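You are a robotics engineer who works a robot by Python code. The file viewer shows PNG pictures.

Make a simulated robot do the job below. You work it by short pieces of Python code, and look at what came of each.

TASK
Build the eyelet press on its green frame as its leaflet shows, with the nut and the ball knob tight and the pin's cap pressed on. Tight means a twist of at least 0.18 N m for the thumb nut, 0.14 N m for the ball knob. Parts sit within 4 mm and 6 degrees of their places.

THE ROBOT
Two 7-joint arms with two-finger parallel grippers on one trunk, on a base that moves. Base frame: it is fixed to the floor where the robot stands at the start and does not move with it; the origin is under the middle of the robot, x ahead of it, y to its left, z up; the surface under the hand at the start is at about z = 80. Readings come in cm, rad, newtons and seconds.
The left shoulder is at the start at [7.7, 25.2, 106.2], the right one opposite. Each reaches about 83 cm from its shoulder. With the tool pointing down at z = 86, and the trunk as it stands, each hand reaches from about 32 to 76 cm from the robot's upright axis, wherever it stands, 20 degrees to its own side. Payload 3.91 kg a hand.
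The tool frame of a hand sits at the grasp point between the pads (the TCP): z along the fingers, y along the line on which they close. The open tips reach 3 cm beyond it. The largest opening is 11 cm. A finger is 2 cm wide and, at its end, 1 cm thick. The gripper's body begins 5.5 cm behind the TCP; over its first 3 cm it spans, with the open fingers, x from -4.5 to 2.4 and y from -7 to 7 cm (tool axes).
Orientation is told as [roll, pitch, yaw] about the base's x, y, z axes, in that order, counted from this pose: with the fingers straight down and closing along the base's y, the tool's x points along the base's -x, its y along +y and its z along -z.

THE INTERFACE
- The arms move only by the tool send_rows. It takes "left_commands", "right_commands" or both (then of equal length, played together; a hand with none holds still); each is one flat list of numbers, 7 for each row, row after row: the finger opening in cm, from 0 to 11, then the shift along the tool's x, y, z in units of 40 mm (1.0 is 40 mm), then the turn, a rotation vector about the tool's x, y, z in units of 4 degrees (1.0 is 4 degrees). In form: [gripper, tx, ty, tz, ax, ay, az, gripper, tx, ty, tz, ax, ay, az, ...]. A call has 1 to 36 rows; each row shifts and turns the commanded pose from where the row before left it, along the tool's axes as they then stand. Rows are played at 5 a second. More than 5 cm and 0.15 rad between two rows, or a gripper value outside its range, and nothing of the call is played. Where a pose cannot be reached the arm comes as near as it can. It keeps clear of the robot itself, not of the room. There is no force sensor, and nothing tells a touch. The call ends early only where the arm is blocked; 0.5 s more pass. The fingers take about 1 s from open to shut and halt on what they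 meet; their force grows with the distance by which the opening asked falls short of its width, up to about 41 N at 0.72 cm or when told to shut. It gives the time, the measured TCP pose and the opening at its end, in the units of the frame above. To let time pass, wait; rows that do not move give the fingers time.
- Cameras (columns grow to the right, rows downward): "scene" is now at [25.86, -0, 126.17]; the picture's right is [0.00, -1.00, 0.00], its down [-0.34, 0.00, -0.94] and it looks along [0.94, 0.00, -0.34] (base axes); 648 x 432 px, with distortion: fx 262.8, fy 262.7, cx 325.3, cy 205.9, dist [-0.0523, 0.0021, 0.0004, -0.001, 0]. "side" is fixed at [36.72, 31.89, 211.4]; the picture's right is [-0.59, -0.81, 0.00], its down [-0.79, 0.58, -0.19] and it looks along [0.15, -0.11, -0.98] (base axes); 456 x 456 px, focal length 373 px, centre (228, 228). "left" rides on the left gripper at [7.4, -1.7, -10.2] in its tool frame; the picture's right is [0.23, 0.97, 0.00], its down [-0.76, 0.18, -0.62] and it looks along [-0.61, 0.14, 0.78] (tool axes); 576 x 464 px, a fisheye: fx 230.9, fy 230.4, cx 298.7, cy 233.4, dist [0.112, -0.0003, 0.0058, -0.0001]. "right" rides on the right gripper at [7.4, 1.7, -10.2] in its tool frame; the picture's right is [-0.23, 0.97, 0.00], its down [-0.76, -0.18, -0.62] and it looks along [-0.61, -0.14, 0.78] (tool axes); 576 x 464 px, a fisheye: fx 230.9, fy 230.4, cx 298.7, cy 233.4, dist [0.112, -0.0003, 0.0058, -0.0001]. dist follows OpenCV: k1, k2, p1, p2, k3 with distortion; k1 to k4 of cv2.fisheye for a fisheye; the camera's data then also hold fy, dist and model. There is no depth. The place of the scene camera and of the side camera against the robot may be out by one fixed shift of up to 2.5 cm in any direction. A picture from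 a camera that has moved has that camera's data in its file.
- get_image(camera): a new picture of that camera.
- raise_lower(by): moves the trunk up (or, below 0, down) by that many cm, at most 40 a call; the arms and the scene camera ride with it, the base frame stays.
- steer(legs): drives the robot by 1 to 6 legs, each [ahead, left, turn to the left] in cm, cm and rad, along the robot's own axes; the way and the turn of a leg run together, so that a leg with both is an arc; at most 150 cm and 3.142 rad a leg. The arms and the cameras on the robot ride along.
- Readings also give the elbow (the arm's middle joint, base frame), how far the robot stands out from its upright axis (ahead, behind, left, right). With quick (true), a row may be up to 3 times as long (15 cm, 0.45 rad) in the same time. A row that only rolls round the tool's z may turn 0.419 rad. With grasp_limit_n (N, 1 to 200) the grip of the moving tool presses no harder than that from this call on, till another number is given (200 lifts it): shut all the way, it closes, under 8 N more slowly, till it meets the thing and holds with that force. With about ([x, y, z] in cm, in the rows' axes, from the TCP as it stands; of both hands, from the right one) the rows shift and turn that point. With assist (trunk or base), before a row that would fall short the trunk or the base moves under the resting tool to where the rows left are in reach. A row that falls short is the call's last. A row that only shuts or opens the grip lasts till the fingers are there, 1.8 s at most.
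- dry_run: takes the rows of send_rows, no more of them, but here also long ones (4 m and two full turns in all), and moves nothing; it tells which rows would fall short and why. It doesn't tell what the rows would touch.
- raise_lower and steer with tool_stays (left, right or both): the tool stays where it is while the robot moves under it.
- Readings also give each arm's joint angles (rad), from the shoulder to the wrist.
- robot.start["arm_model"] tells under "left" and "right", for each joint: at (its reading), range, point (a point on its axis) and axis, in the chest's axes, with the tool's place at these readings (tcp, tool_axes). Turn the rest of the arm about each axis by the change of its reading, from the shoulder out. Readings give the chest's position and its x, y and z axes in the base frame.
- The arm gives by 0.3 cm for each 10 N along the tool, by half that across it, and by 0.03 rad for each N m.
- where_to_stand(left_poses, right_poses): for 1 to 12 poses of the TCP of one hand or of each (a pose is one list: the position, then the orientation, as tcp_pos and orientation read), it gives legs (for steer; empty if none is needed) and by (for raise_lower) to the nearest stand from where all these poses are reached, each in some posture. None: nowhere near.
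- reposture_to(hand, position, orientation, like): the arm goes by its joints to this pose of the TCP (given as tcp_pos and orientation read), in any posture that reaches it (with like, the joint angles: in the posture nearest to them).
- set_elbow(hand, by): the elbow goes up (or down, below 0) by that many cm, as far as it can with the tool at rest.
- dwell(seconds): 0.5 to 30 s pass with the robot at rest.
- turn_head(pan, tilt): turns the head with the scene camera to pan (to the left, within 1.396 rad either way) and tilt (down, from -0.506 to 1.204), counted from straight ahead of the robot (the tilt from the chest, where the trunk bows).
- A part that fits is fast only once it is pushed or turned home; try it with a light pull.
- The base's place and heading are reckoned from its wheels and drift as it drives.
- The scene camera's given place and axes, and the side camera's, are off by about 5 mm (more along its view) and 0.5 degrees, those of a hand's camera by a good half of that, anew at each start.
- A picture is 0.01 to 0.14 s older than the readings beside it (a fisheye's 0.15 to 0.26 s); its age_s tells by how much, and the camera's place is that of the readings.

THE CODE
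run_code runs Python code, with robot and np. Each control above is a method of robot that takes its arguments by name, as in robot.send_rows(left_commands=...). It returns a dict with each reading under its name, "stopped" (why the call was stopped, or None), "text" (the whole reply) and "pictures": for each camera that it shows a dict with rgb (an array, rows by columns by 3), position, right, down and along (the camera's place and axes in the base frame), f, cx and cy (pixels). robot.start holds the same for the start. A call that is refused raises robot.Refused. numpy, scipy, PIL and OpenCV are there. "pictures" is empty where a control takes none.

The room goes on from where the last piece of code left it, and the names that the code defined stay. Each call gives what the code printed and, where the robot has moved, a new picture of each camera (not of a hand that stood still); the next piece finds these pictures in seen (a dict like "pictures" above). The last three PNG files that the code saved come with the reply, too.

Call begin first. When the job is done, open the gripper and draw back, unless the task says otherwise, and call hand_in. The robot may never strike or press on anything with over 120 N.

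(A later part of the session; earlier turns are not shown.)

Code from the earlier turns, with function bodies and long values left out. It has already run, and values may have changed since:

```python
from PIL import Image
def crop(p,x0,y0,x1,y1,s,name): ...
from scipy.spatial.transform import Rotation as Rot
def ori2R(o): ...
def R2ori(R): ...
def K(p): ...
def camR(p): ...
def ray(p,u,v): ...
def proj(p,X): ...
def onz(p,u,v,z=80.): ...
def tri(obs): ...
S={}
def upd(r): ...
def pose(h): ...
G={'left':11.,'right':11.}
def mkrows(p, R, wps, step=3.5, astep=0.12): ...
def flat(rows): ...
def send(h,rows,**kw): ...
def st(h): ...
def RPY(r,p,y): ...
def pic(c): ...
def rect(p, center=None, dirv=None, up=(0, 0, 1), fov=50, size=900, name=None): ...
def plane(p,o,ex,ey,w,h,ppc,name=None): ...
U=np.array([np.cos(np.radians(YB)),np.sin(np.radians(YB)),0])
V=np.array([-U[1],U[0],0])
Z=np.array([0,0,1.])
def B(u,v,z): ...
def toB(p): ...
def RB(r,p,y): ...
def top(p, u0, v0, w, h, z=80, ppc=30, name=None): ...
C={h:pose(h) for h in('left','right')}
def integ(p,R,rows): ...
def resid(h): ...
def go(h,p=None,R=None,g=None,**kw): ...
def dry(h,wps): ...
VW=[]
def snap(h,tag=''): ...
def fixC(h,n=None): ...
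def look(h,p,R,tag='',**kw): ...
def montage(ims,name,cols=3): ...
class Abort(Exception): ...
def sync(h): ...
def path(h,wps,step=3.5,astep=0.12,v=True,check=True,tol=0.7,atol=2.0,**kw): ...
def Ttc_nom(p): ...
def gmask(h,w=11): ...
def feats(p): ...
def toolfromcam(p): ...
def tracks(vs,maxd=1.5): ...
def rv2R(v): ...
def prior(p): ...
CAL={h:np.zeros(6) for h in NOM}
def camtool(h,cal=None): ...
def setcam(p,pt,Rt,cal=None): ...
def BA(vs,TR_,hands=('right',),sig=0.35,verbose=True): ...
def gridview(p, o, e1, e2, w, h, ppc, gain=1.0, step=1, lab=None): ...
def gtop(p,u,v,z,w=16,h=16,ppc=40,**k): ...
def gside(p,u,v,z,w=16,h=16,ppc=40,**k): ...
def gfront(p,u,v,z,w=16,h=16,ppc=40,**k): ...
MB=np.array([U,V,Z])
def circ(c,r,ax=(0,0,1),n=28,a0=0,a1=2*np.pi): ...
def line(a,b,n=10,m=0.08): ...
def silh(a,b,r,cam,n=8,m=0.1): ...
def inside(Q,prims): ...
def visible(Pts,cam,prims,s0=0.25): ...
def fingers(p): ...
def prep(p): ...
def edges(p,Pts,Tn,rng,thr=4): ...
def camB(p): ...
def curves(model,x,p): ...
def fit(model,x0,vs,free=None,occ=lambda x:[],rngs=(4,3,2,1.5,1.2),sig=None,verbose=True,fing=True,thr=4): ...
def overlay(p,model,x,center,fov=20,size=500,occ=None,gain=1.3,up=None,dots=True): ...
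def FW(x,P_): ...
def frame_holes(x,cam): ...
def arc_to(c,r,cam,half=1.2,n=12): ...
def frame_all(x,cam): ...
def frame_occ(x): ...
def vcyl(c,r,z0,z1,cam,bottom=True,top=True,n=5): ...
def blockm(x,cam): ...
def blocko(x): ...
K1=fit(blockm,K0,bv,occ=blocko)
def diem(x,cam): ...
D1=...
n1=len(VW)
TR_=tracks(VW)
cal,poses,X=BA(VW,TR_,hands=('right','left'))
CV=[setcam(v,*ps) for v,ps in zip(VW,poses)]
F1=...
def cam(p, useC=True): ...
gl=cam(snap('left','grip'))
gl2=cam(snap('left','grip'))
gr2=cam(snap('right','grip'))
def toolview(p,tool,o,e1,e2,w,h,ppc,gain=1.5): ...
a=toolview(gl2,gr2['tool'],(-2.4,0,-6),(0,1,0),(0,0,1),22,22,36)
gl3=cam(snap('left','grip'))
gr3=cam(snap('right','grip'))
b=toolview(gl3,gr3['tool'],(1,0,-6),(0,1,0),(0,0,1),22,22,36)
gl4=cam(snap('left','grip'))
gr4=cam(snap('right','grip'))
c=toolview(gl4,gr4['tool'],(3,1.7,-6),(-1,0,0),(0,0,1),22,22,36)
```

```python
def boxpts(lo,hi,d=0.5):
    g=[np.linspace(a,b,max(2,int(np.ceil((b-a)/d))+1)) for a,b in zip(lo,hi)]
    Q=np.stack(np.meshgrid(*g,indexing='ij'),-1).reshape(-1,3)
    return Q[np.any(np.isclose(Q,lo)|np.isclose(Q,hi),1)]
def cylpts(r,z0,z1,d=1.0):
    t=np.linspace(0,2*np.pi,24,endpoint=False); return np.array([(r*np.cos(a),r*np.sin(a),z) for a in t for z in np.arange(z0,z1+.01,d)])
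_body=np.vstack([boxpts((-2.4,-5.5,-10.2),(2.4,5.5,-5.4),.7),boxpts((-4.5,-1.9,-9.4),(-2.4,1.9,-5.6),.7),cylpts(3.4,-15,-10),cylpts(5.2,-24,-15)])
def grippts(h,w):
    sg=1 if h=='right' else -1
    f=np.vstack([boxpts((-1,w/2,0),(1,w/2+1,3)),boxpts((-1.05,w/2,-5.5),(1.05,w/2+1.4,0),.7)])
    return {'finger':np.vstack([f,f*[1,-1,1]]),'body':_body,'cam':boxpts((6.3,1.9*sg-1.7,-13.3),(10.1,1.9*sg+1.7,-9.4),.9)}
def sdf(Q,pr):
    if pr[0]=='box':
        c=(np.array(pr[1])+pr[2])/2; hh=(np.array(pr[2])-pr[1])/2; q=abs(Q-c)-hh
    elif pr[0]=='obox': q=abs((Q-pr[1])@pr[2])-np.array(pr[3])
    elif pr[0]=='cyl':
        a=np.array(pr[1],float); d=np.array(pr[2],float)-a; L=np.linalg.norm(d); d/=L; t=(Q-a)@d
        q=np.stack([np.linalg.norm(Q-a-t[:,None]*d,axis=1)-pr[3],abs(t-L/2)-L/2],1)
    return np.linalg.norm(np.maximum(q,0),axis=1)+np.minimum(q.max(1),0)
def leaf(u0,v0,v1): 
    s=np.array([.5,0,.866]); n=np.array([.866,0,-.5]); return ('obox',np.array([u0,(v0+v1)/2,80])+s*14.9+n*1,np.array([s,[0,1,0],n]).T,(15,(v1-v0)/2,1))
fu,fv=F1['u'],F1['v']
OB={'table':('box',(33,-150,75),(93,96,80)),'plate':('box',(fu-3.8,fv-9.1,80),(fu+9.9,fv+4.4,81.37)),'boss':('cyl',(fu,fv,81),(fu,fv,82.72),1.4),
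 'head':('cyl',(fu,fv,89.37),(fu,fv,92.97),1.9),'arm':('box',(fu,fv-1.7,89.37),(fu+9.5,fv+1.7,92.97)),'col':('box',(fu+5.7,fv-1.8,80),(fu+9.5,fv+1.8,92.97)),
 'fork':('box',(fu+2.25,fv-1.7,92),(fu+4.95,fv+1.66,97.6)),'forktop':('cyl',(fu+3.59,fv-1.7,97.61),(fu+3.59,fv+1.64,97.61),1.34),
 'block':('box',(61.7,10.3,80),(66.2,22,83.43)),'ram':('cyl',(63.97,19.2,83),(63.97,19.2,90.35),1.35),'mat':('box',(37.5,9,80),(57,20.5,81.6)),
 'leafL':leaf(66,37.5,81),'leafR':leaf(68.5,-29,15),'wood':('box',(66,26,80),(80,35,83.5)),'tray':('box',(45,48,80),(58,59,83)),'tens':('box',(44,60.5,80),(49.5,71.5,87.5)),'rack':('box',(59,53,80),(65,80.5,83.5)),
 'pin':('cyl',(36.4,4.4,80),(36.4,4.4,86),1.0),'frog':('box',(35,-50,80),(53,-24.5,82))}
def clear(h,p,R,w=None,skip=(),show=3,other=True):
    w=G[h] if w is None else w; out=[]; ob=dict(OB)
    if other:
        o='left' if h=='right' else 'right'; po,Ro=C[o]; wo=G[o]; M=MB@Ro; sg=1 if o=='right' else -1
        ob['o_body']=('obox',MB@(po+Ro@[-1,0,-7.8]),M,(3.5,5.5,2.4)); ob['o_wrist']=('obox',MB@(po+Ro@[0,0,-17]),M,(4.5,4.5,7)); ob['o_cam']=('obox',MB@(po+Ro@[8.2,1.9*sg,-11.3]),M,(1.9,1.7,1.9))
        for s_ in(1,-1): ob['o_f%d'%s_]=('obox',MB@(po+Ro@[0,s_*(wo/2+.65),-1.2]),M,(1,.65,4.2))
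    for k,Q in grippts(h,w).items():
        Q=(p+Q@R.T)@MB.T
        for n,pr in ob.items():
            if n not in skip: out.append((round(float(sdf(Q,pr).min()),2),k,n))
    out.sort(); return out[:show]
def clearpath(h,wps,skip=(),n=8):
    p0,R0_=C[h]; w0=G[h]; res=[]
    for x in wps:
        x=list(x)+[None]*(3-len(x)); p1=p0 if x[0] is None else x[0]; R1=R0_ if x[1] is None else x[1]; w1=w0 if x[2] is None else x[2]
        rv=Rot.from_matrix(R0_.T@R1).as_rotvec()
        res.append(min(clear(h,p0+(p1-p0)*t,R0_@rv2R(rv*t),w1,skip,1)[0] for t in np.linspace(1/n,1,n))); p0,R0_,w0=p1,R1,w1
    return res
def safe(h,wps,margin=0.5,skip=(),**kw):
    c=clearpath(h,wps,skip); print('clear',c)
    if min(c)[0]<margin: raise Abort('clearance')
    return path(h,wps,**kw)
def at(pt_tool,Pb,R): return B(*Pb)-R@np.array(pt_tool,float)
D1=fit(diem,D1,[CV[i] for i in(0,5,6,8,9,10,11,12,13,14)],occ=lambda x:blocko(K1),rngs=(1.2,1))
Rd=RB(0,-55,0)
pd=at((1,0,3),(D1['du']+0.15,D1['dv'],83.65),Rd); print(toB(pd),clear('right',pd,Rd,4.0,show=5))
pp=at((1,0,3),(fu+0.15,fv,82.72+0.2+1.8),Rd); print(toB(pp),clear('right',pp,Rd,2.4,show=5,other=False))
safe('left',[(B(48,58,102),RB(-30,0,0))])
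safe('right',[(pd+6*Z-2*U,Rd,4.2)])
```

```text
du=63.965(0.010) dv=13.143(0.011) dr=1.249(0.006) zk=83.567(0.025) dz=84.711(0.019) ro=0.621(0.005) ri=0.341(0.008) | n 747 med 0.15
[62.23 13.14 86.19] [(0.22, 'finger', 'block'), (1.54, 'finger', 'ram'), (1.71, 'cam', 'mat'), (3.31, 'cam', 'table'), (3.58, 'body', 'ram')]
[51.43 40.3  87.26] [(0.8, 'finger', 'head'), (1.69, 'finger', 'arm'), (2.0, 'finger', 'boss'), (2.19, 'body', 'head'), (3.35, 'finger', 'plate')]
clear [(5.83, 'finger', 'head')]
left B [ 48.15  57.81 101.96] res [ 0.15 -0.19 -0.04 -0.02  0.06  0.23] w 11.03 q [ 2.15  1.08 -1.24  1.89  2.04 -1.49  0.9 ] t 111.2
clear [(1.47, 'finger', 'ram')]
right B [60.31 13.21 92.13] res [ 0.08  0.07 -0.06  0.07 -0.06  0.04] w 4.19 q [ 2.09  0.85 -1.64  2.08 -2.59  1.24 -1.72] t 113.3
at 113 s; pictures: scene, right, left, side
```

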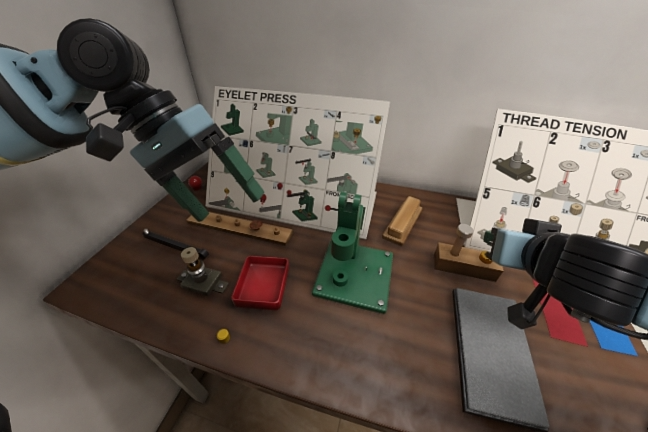

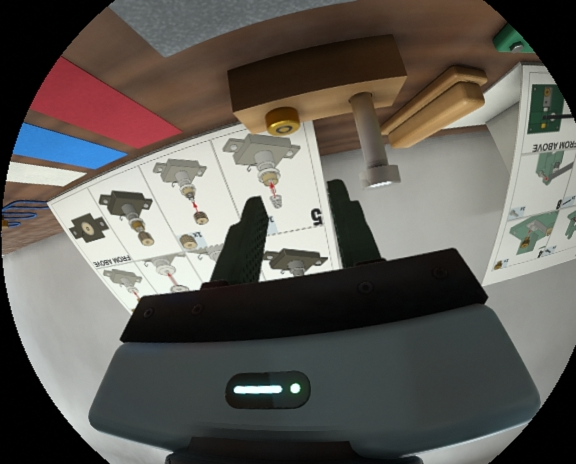

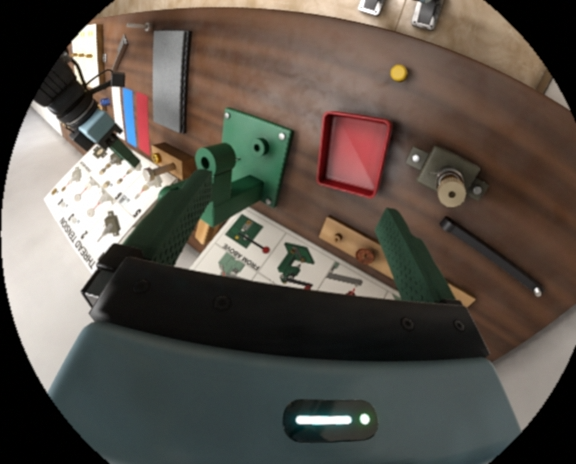

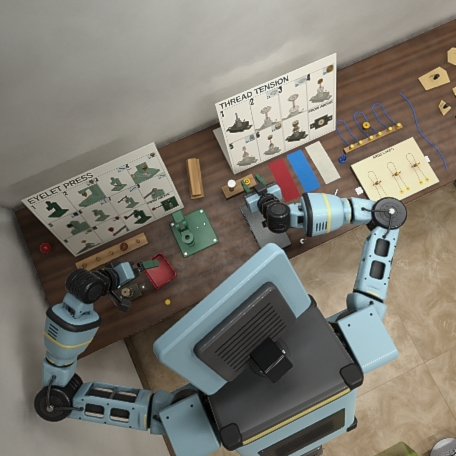

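```python
dry('right',[(pd,Rd),(pd+5*Z,Rd),(pd+5*Z-18*U,Rd),(pp-7*U+2*Z,Rd),(pp,Rd),(pp-1.8*Z,Rd)])
safe('right',[(pd+4*Z,Rd),(pd+1.5*Z,Rd)],step=2)
def shot(h,tag='',wait=0.5):
    if wait: upd(robot.dwell(seconds=wait))
    return cam(snap(h,tag))
def fingerm(p):
    pt,Rt=p['tool']; w=p['w']; T=lambda *a:MB@(pt+Rt@np.array(a,float)); cs=[]
    for s_ in(1,-1):
        cs+=[line(T(1,s_*w/2,3),T(1,s_*w/2,-4),20,0),line(T(1,s_*w/2,3),T(-1,s_*w/2,3),8,0),line(T(1,s_*w/2,3),T(1,s_*(w/2+1),3),5,0),line(T(-1,s_*w/2,3),T(-1,s_*w/2,-4),20,0)]
    return cs
q=shot('right','die')
montage([overlay(q,lambda x,c:diem(D1,c)+fingerm(q)+blockm(K1,c)[3:],None,(64,14.5,85),45,1000)],'a.png',1)
```

```text
right hand would fall short: row 4, 5 (row 4: joint 4 at its end (1 is at the shoulder); short by 3.9 cm and 0.0 rad; another posture of the arm reaches the last pose; with assist the robot looks for a place from which the rows are in reach)
clear [(1.61, 'finger', 'ram'), (1.45, 'finger', 'ram')]
right B [62.34 13.27 87.74] res [ 0.11  0.13  0.05  0.13  0.05 -0.1 ] w 4.19 q [ 2.    0.81 -1.67  1.98 -2.69  1.16 -1.7 ] t 114.5
at 115 s; pictures: scene, right, side, a.png
```

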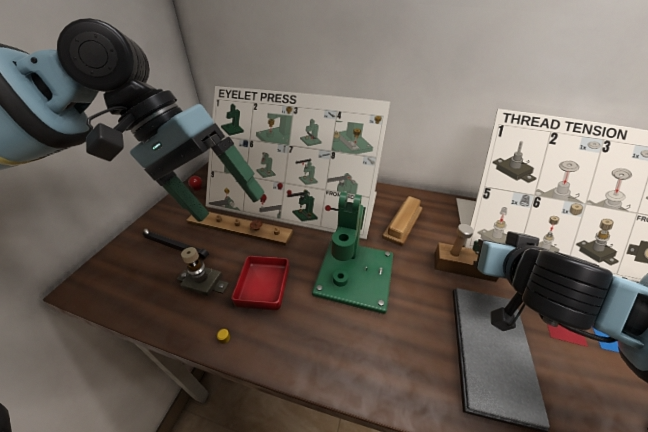

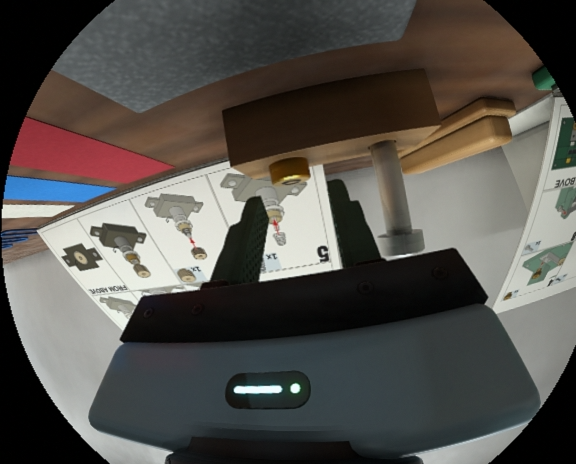

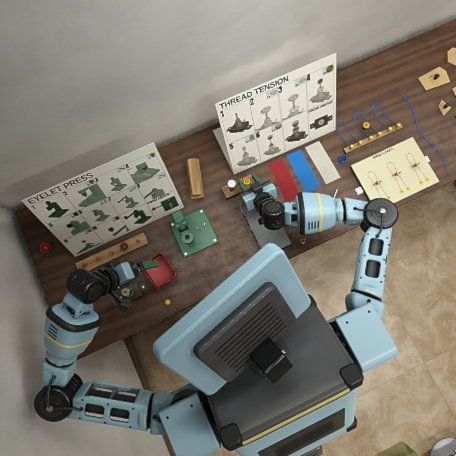

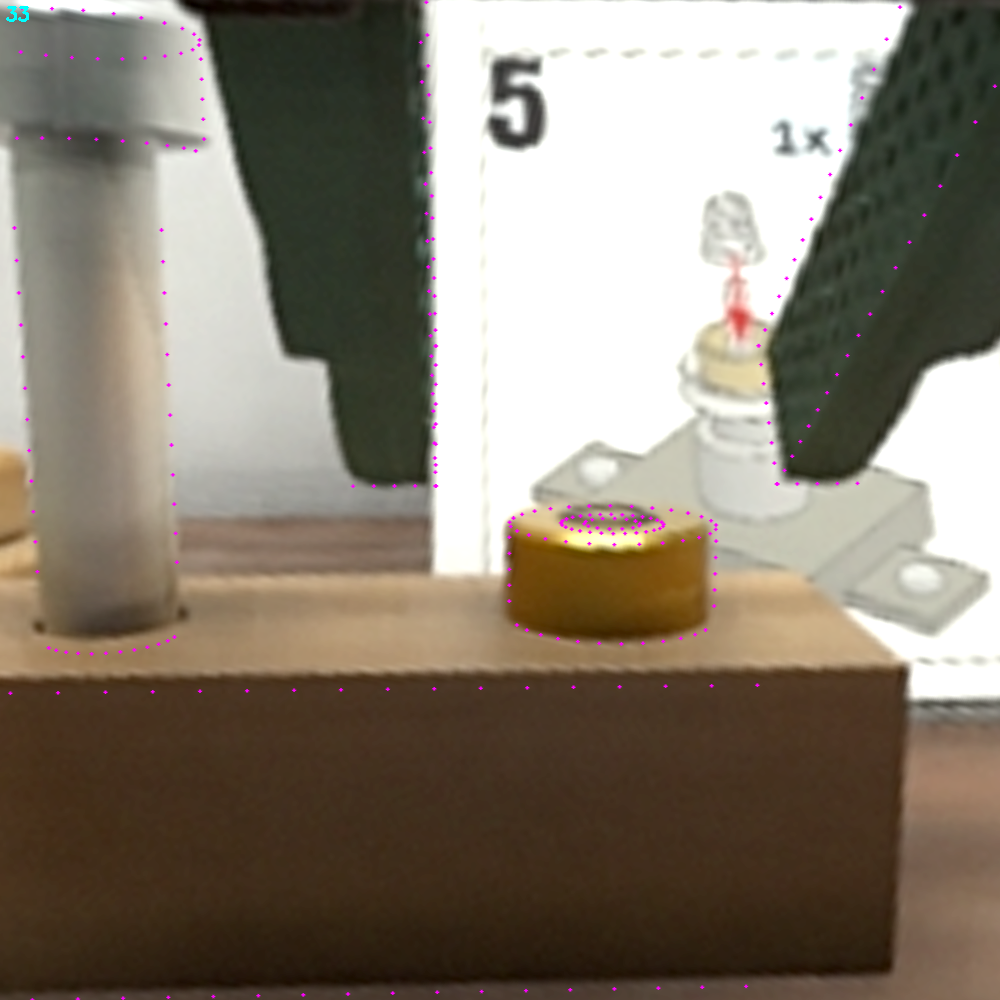

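```python
for yw in(25,40):
    Rp=RB(0,-55,yw); dh=B(np.cos(np.radians(yw)),np.sin(np.radians(yw)),0)
    pp=at((1,0,3),(fu,fv,82.72+0.15+2.0),Rp)+0.15*dh
    w=[(pd+5*Z,Rd),(pd+5*Z-7*U,Rd),(pp-9*dh+2*Z,Rp),(pp-4*dh,Rp),(pp,Rp),(pp-2*Z,Rp)]
    dry('right',w); g0=G['right']; G['right']=2.4; print(clearpath('right',w)); G['right']=g0
print(robot.dry_run(right_commands=[4.2,0,0,0,0,0,0]).keys())
```

```text
every row is in reach
[(2.16, 'finger', 'block'), (2.51, 'finger', 'ram'), (5.67, 'finger', 'head'), (2.92, 'finger', 'head'), (0.73, 'finger', 'head'), (0.15, 'finger', 'boss')]
every row is in reach
[(2.16, 'finger', 'block'), (2.51, 'finger', 'ram'), (5.69, 'cam', 'mat'), (2.92, 'finger', 'head'), (0.73, 'finger', 'head'), (0.15, 'finger', 'boss')]
dict_keys(['stopped', 'text', 'every row is in reach', 'pictures'])
at 115 s; pictures: scene, side
```

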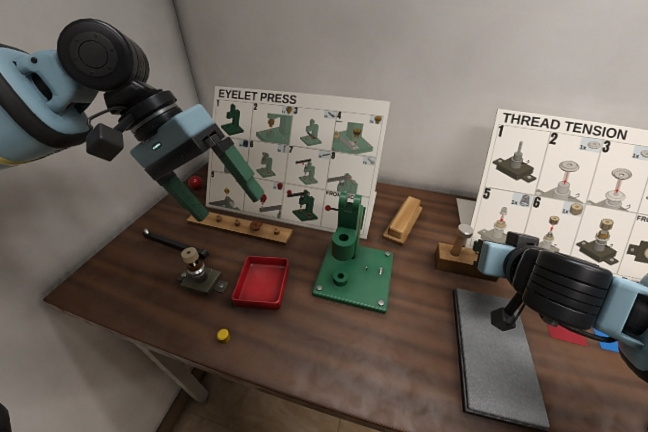

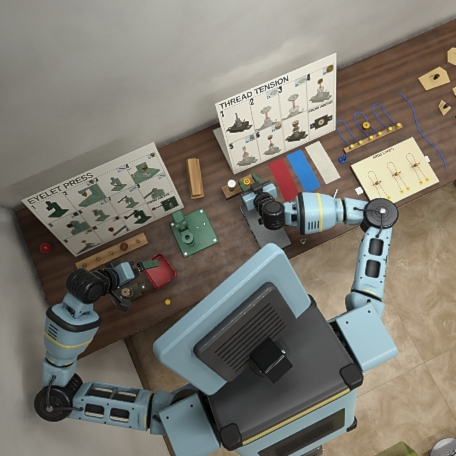

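```python
def grip(h,g,lim=None,n=2):
    kw={} if lim is None else dict(grasp_limit_n=lim)
    r=upd(robot.send_rows(**{h+'_commands':[g,0,0,0,0,0,0]*n},**kw)); G[h]=g; print(h,'grip',S[h+'_grip_width'],'res',resid(h)); return r
pg=pd+0.05*Z-0.04*V
go('right',pg,Rd,3.4,step=0.8)
q0=shot('right','die0')
grip('right',0,25)
q1=shot('right','die1')
go('right',pg+1*Z,step=0.4); go('right',pg+3*Z,step=0.8)
q2=shot('right','die2')
montage([overlay(q,None,None,(64,13.2,85),30,600) for q in(q0,q1,q2)],'a.png')
```

```text
right B [62.23 13.17 86.36] res [-0.    0.07  0.12  0.03  0.05 -0.01] w 3.37 q [ 1.97  0.81 -1.67  1.96 -2.73  1.15 -1.68] t 115.8
right grip 2.38 res [ 0.03  0.07  0.12  0.03  0.05 -0.01]
right B [62.24 13.21 87.29] res [0.01 0.11 0.05 0.07 0.05 0.04] w 2.38 q [ 1.99  0.81 -1.66  1.97 -2.7   1.15 -1.69] t 118.6
right B [62.38 13.17 89.23] res [ 0.15  0.07 -0.01  0.03  0.05 -0.01] w 2.38 q [ 2.06  0.82 -1.68  1.99 -2.64  1.16 -1.7 ] t 119.7
at 120 s; pictures: scene, right, side, a.png
```

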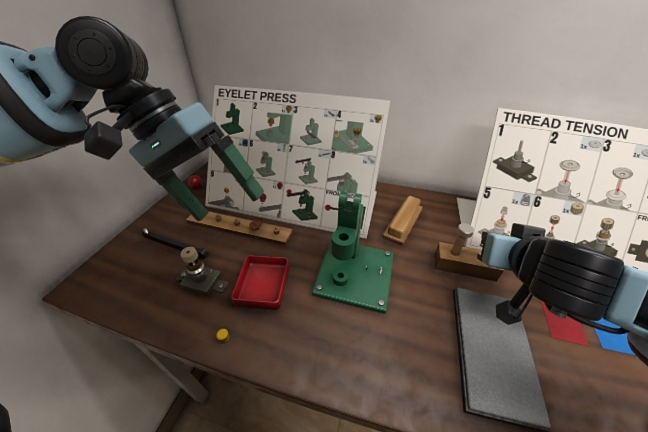

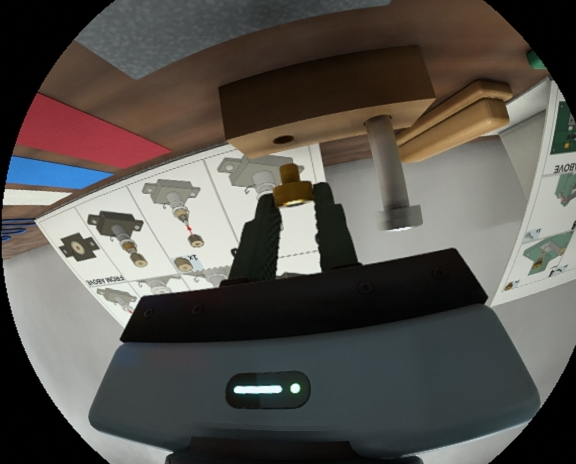

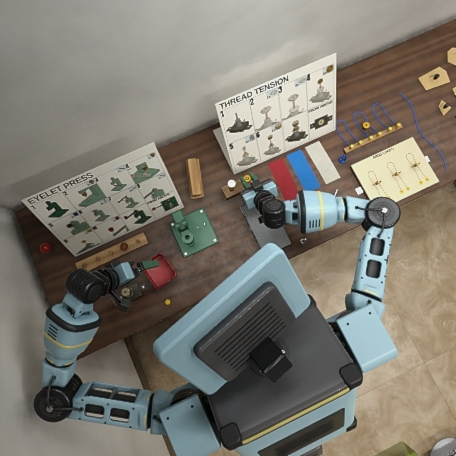

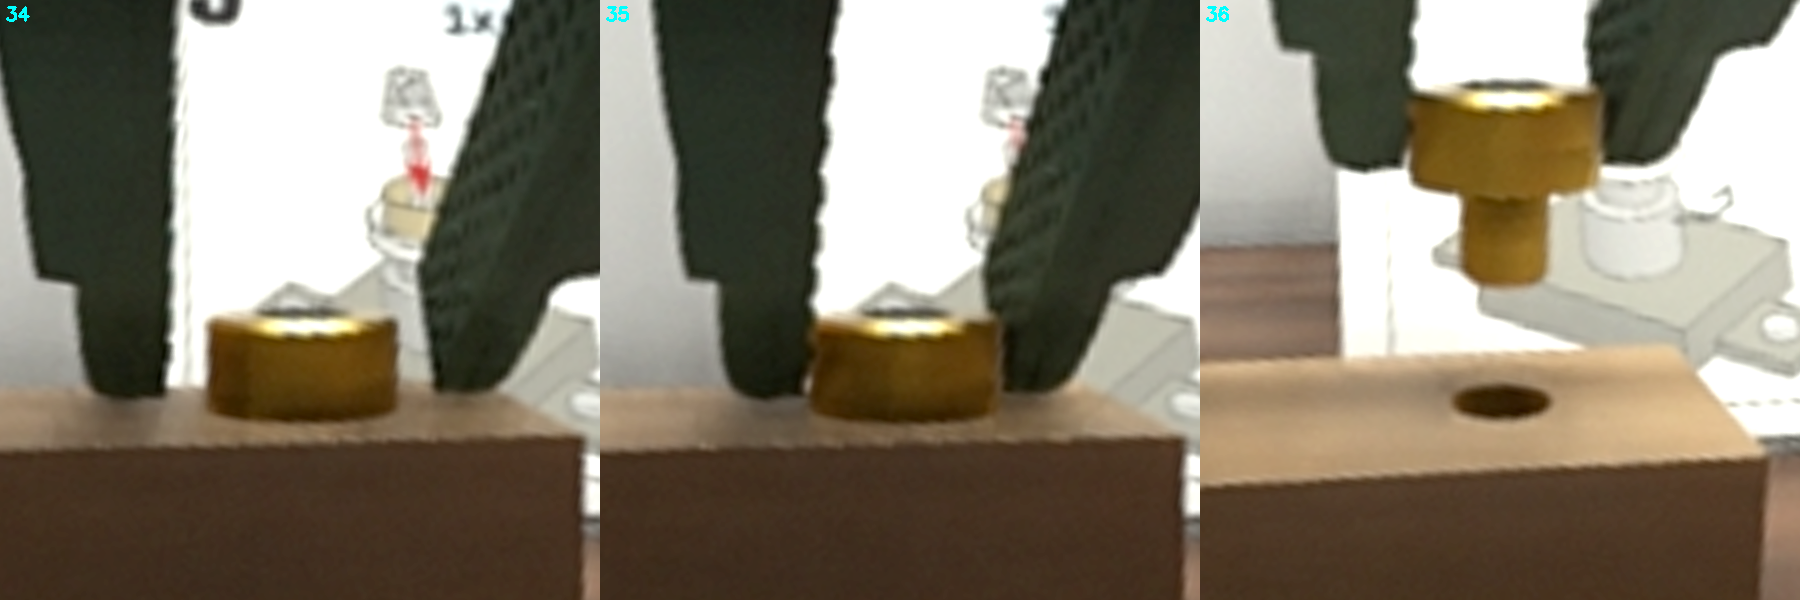

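```python
def obspose(h,target,R,dist,ang=10,side=0):
    t,_=camtool(h); d=np.array([-np.sin(np.radians(ang)),np.sin(np.radians(side)),np.cos(np.radians(ang))]); d/=np.linalg.norm(d)
    return B(*target)-dist*(R@d)-R@t
# die in the tool frame (underside of its head), from the grasp
die_t=Rd.T@(B(D1['du'],D1['dv'],83.53)-q1['tool'][0]); print(die_t); die_t[1]=0
Rp=RB(0,-55,25); dh=B(np.cos(np.radians(25)),np.sin(np.radians(25)),0)
pp=at(die_t,(fu,fv,82.72+1.7),Rp)
safe('right',[(pd+5*Z,Rd),(pd+5*Z-7*U,Rd),(pp-9*dh+2*Z,Rp),(pp-4*dh,Rp),(pp,Rp)],step=2.5)
RL=RB(0,-55,-70); pL=obspose('left',(fu,fv,83.5),RL,18,12); print(toB(pL))
grip('left',0.5)
safe('left',[(pL+8*Z+3*V,RL),(pL,RL)],margin=1.0)
qr=shot('right','die'); ql=shot('left','die',0)
def dieheld(x,cam):
    c=(x['u'],x['v']); return vcyl(c,1.2,x['z'],x['z']+1.17,cam,top=False)+vcyl(c,x['rs'],x['z']-x['ls'],x['z']-0.2,cam,top=False)
e0=toB(qr['tool'][0]+qr['tool'][1]@die_t); xd=dict(u=e0[0],v=e0[1],z=e0[2],rs=0.52,ls=1.2)
montage([overlay(q,lambda x,c:frame_all(F1,c)+dieheld(xd,c),F1,(fu,fv,83.5),30,800,frame_occ) for q in(qr,ql)],'a.png',2)
```

```text
[ 1.25 -0.01  2.99]
clear [(3.48, 'finger', 'ram'), (3.71, 'finger', 'ram'), (5.9, 'finger', 'head'), (3.01, 'finger', 'head'), (0.67, 'finger', 'head')]
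right B [51.84 39.62 87.3 ] res [ 0.24  0.05  0.14 -0.02 -0.27 -0.15] w 2.38 q [ 2.    0.27 -1.71  2.01 -2.73  1.3  -1.64] t 124.6
[53.22 45.26 91.04]
left grip 0.59 res [ 0.17 -0.2  -0.01 -0.02  0.06  0.17]
clear [(3.68, 'finger', 'fork'), (-0.21, 'finger', 'head')]
Traceback (most recent call last):
  File "code32", line 12, in <module>
    safe('left',[(pL+8*Z+3*V,RL),(pL,RL)],margin=1.0)
    ~~~~^^^^^^^^^^^^^^^^^^^^^^^^^^^^^^^^^^^^^^^^^^^^^
  File "code28", line 50, in safe
    if min(c)[0]<margin: raise Abort('clearance')
                         ^^^^^^^^^^^^^^^^^^^^^^^^
Abort: clearance
at 126 s; pictures: scene, right, left, side
```

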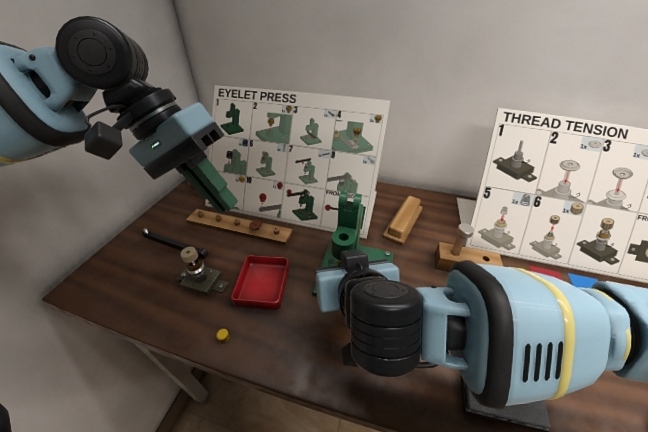

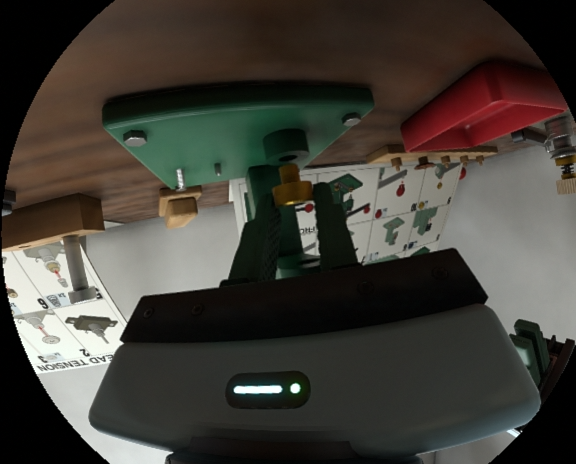

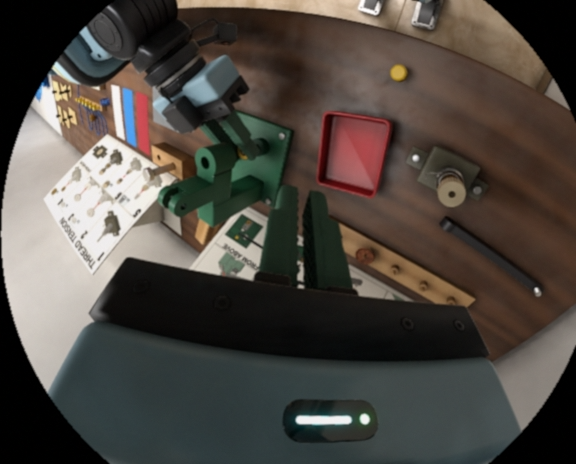

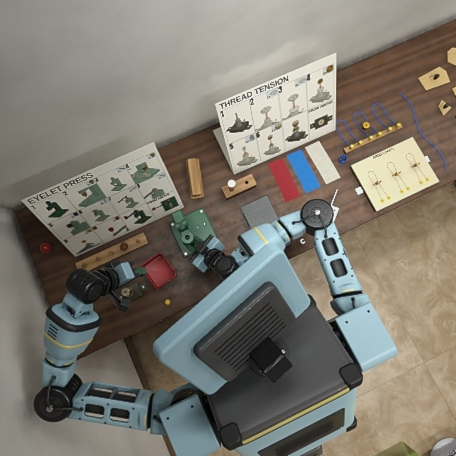

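```python
RL=RB(0,-55,-70); pL=obspose('left',(fu,fv,83.5),RL,21,16); print(toB(pL))
safe('left',[(pL+6*Z+3*V,RL),(pL,RL)],margin=1.0)
qr=shot('right','die'); ql=shot('left','die',0)
def dieheld(x,cam):
    c=(x['u'],x['v']); return vcyl(c,1.2,x['z'],x['z']+1.17,cam,top=False)+vcyl(c,x['rs'],x['z']-x['ls'],x['z']-0.2,cam,top=False)
e0=toB(qr['tool'][0]+qr['tool'][1]@die_t); xd=dict(u=e0[0],v=e0[1],z=e0[2],rs=0.52,ls=1.2); print(xd)
montage([overlay(q,lambda x,c:frame_all(F1,c)+dieheld(xd,c),F1,(fu,fv,83.5),f,800,frame_occ) for q,f in((qr,30),(ql,22))],'a.png',2)
```

```text
[52.09 48.35 90.84]
clear [(6.44, 'finger', 'o_body'), (0.46, 'cam', 'tens')]
Traceback (most recent call last):
  File "code33", line 3, in <module>
    safe('left',[(pL+6*Z+3*V,RL),(pL,RL)],margin=1.0)
    ~~~~^^^^^^^^^^^^^^^^^^^^^^^^^^^^^^^^^^^^^^^^^^^^^
  File "code28", line 50, in safe
    if min(c)[0]<margin: raise Abort('clearance')
                         ^^^^^^^^^^^^^^^^^^^^^^^^
Abort: clearance
at 126 s; pictures: none, as the robot has not moved
```

```python
RL=RB(0,-45,-78); pL=obspose('left',(fu,fv,83.5),RL,21,16); print(toB(pL))
safe('left',[(pL+6*Z+3*V,RL),(pL,RL)],margin=1.0)
qr=shot('right','die'); ql=shot('left','die',0)
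def dieheld(x,cam):
    c=(x['u'],x['v']); return vcyl(c,1.2,x['z'],x['z']+1.17,cam,top=False)+vcyl(c,x['rs'],x['z']-x['ls'],x['z']-0.2,cam,top=False)
e0=toB(qr['tool'][0]+qr['tool'][1]@die_t); xd=dict(u=e0[0],v=e0[1],z=e0[2],rs=0.52,ls=1.2); print(xd)
montage([overlay(q,lambda x,c:frame_all(F1,c)+dieheld(xd,c),F1,(fu,fv,83.5),f,800,frame_occ) for q,f in((qr,30),(ql,22))],'a.png',2)
```

```text
[53.51 47.05 92.11]
clear [(5.48, 'finger', 'fork'), (1.84, 'finger', 'head')]
left B [53.6  46.93 92.05] res [ 0.09 -0.12 -0.06 -0.1   0.02  0.09] w 0.59 q [ 1.83  0.9  -1.22  1.89  1.76 -1.02 -0.47] t 129.2
{'u': np.float64(53.24330779220161), 'v': np.float64(40.31161333567155), 'z': np.float64(84.48337084506369), 'rs': 0.52, 'ls': 1.2}
at 130 s; pictures: scene, left, side, a.png
```

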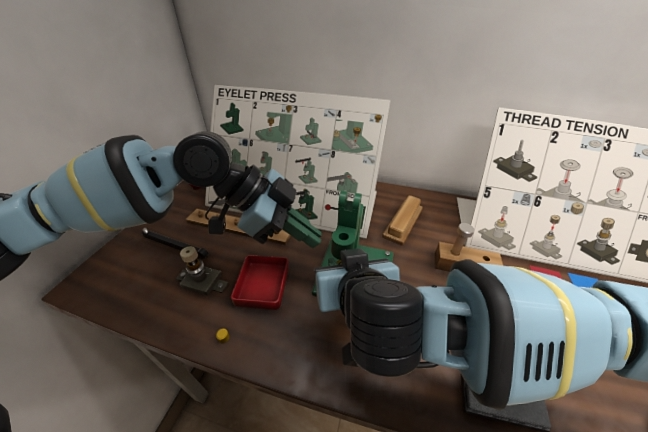

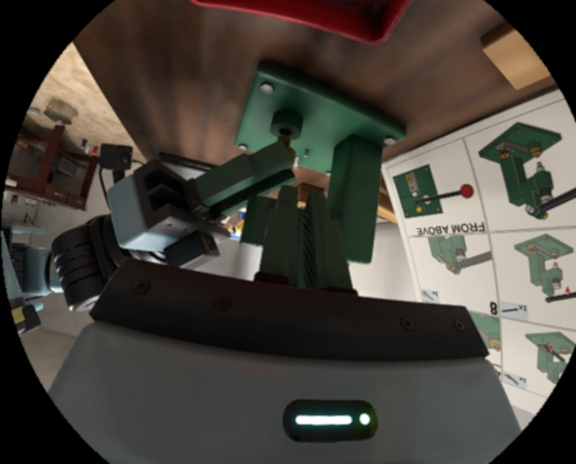

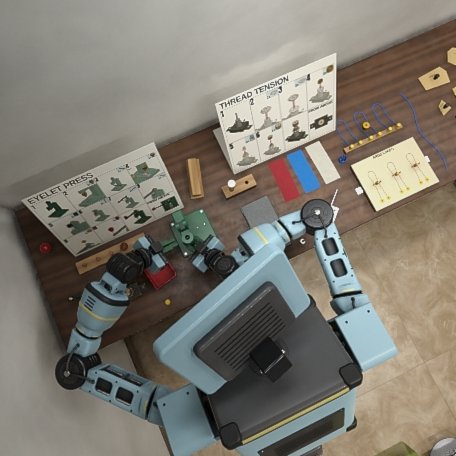

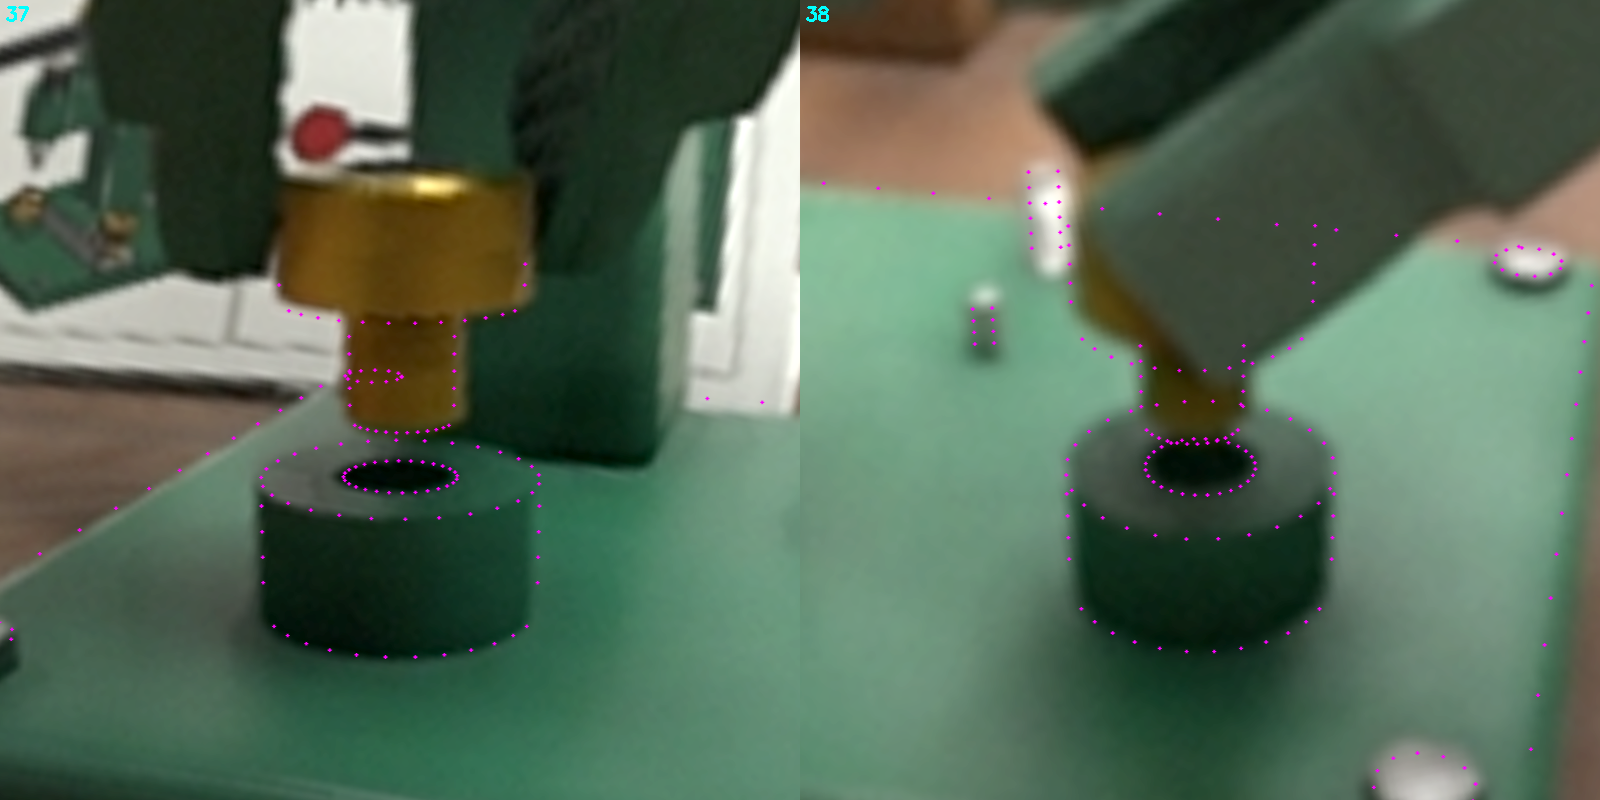

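```python
lat=np.cross(Z,dh)
p1=pp+0.07*lat-0.04*dh
go('right',p1-0.3*Z,step=0.3)
qa=shot('right'); qb=shot('left',wait=0)
go('right',p1-0.9*Z,step=0.2)
qc=shot('right'); qd=shot('left',wait=0)
montage([overlay(q,None,F1,(fu,fv,83.3),f,600) for q,f in((qa,25),(qb,18),(qc,25),(qd,18))],'a.png',2)
```

```text
right B [51.75 39.68 86.98] res [ 0.23  0.06  0.12 -0.02 -0.27 -0.15] w 2.38 q [ 1.99  0.27 -1.71  2.01 -2.73  1.3  -1.64] t 130.2
right B [51.77 39.73 86.34] res [ 0.25  0.12  0.08 -0.08 -0.29 -0.24] w 2.38 q [ 1.98  0.27 -1.72  2.   -2.75  1.3  -1.63] t 131.6
at 132 s; pictures: scene, right, side, a.png
```

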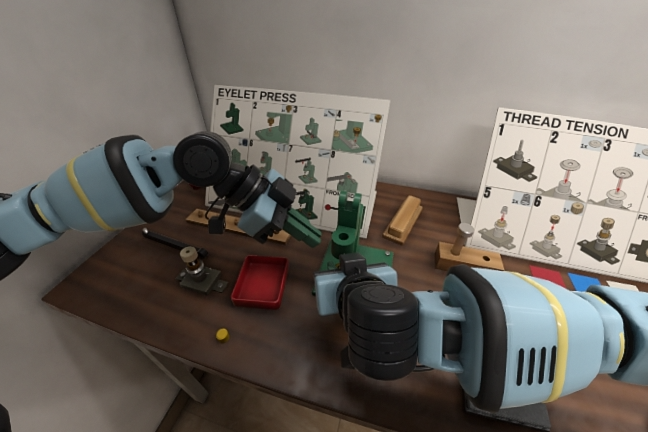

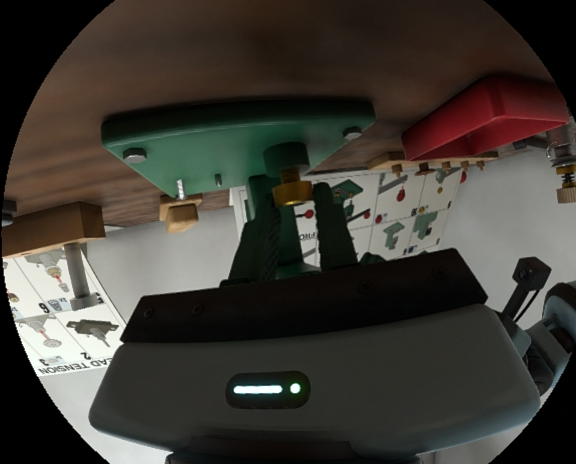

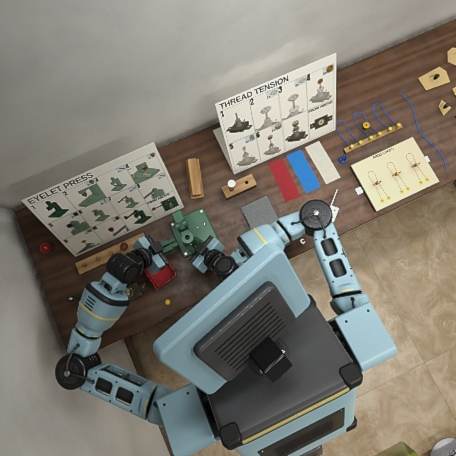

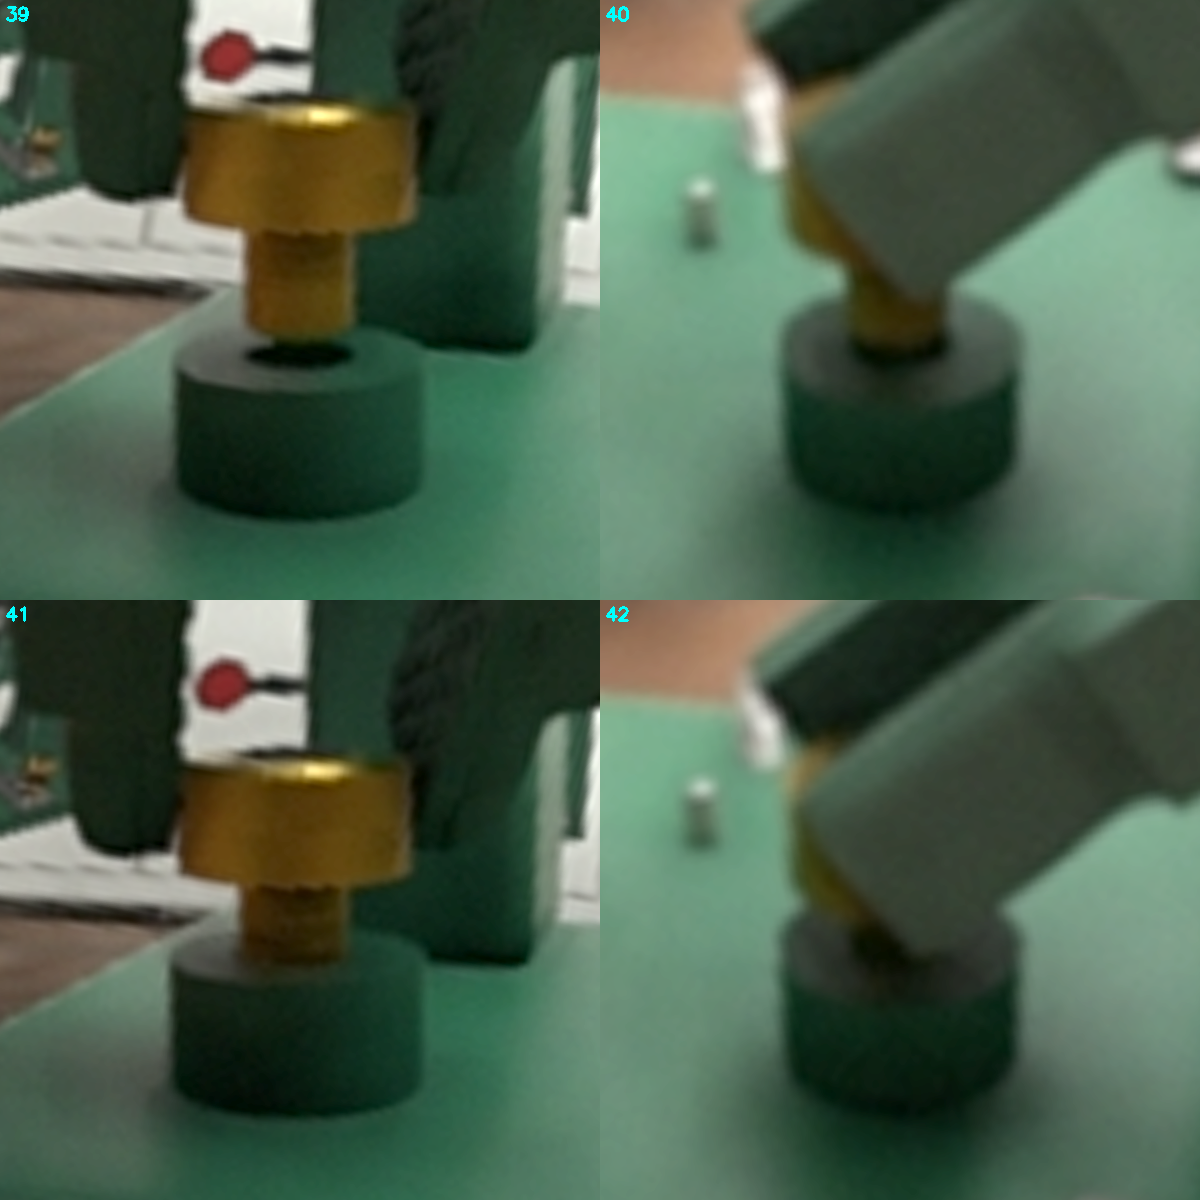

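```python
go('right',p1-1.6*Z,step=0.2)
qa=shot('right')
go('right',p1-1.95*Z,step=0.15)
qb=shot('right')
montage([overlay(q,None,F1,(fu,fv,83.3),25,600,gain=1.8) for q in(qa,qb)],'a.png',2)
```

```text
right B [51.6  39.73 85.66] res [ 0.07  0.11  0.1  -0.02 -0.27 -0.15] w 2.38 q [ 1.97  0.27 -1.73  2.   -2.77  1.29 -1.63] t 133.2
right B [51.68 39.59 85.35] res [ 0.15 -0.02  0.14 -0.07 -0.48 -0.4 ] w 2.38 q [ 1.97  0.26 -1.73  2.   -2.78  1.29 -1.62] t 134.5
at 135 s; pictures: scene, right, side, a.png
```

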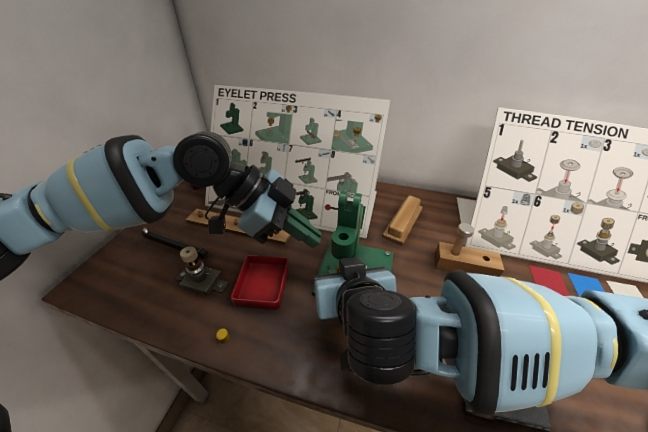

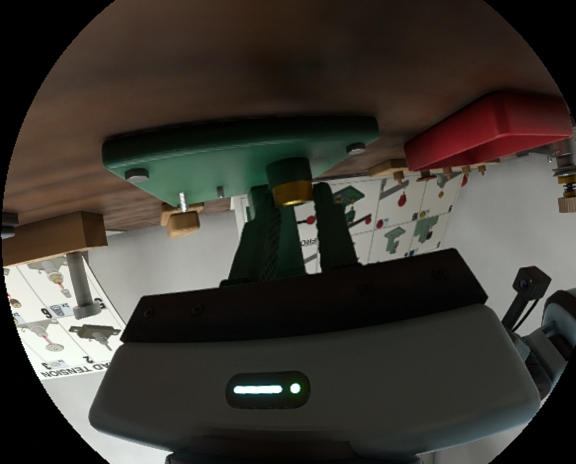

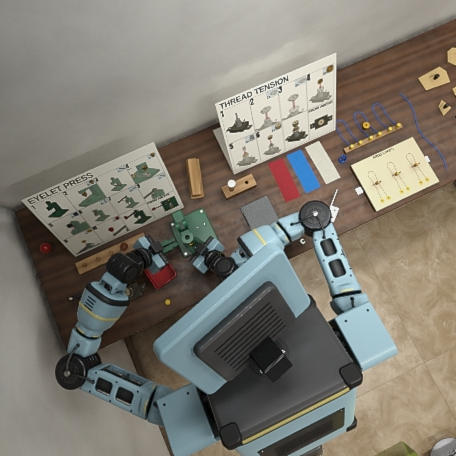

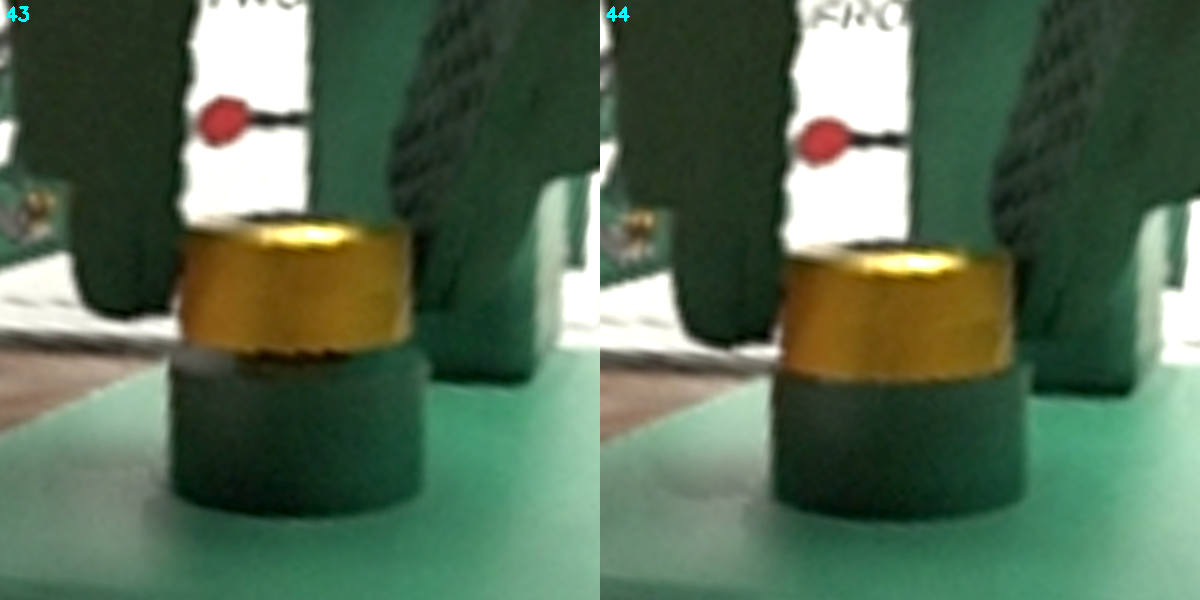

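```python
go('right',p1-2.2*Z,step=0.15); qa=shot('right')
go('right',p1-1.85*Z,step=0.2)
grip('right',3.6)
safe('right',[(p1-1.85*Z-4*Rp[:,2],),(p1-1.85*Z-8*Rp[:,2]+2*Z,)],margin=0.05,step=1.5)
qb=shot('right'); ql=shot('left',wait=0)
OB['boss']=('cyl',(fu,fv,81),(fu,fv,84),1.4)
montage([overlay(q,None,F1,(fu,fv,83.3),f,600,gain=1.5) for q,f in((qa,25),(qb,18),(ql,18))],'a.png',3)
```

```text
right B [51.67 39.59 85.34] res [ 0.14 -0.03  0.38  0.14 -0.7  -0.31] w 2.39 q [ 1.96  0.26 -1.73  2.   -2.79  1.29 -1.62] t 135.7
right B [51.69 39.59 85.35] res [ 0.16 -0.02  0.04 -0.01 -0.45 -0.42] w 2.38 q [ 1.97  0.27 -1.73  2.   -2.78  1.29 -1.62] t 136.8
right grip 3.58 res [ 0.14  0.14  0.04 -0.08  0.09 -0.24]
clear [(0.49, 'finger', 'boss'), (2.07, 'finger', 'head')]
right B [45.75 36.87 92.06] res [ 0.16  0.03  0.16 -0.08  0.09 -0.24] w 3.58 q [ 2.06  0.33 -1.64  2.28 -2.63  1.5  -1.59] t 139.4
at 140 s; pictures: scene, right, side, a.png
```

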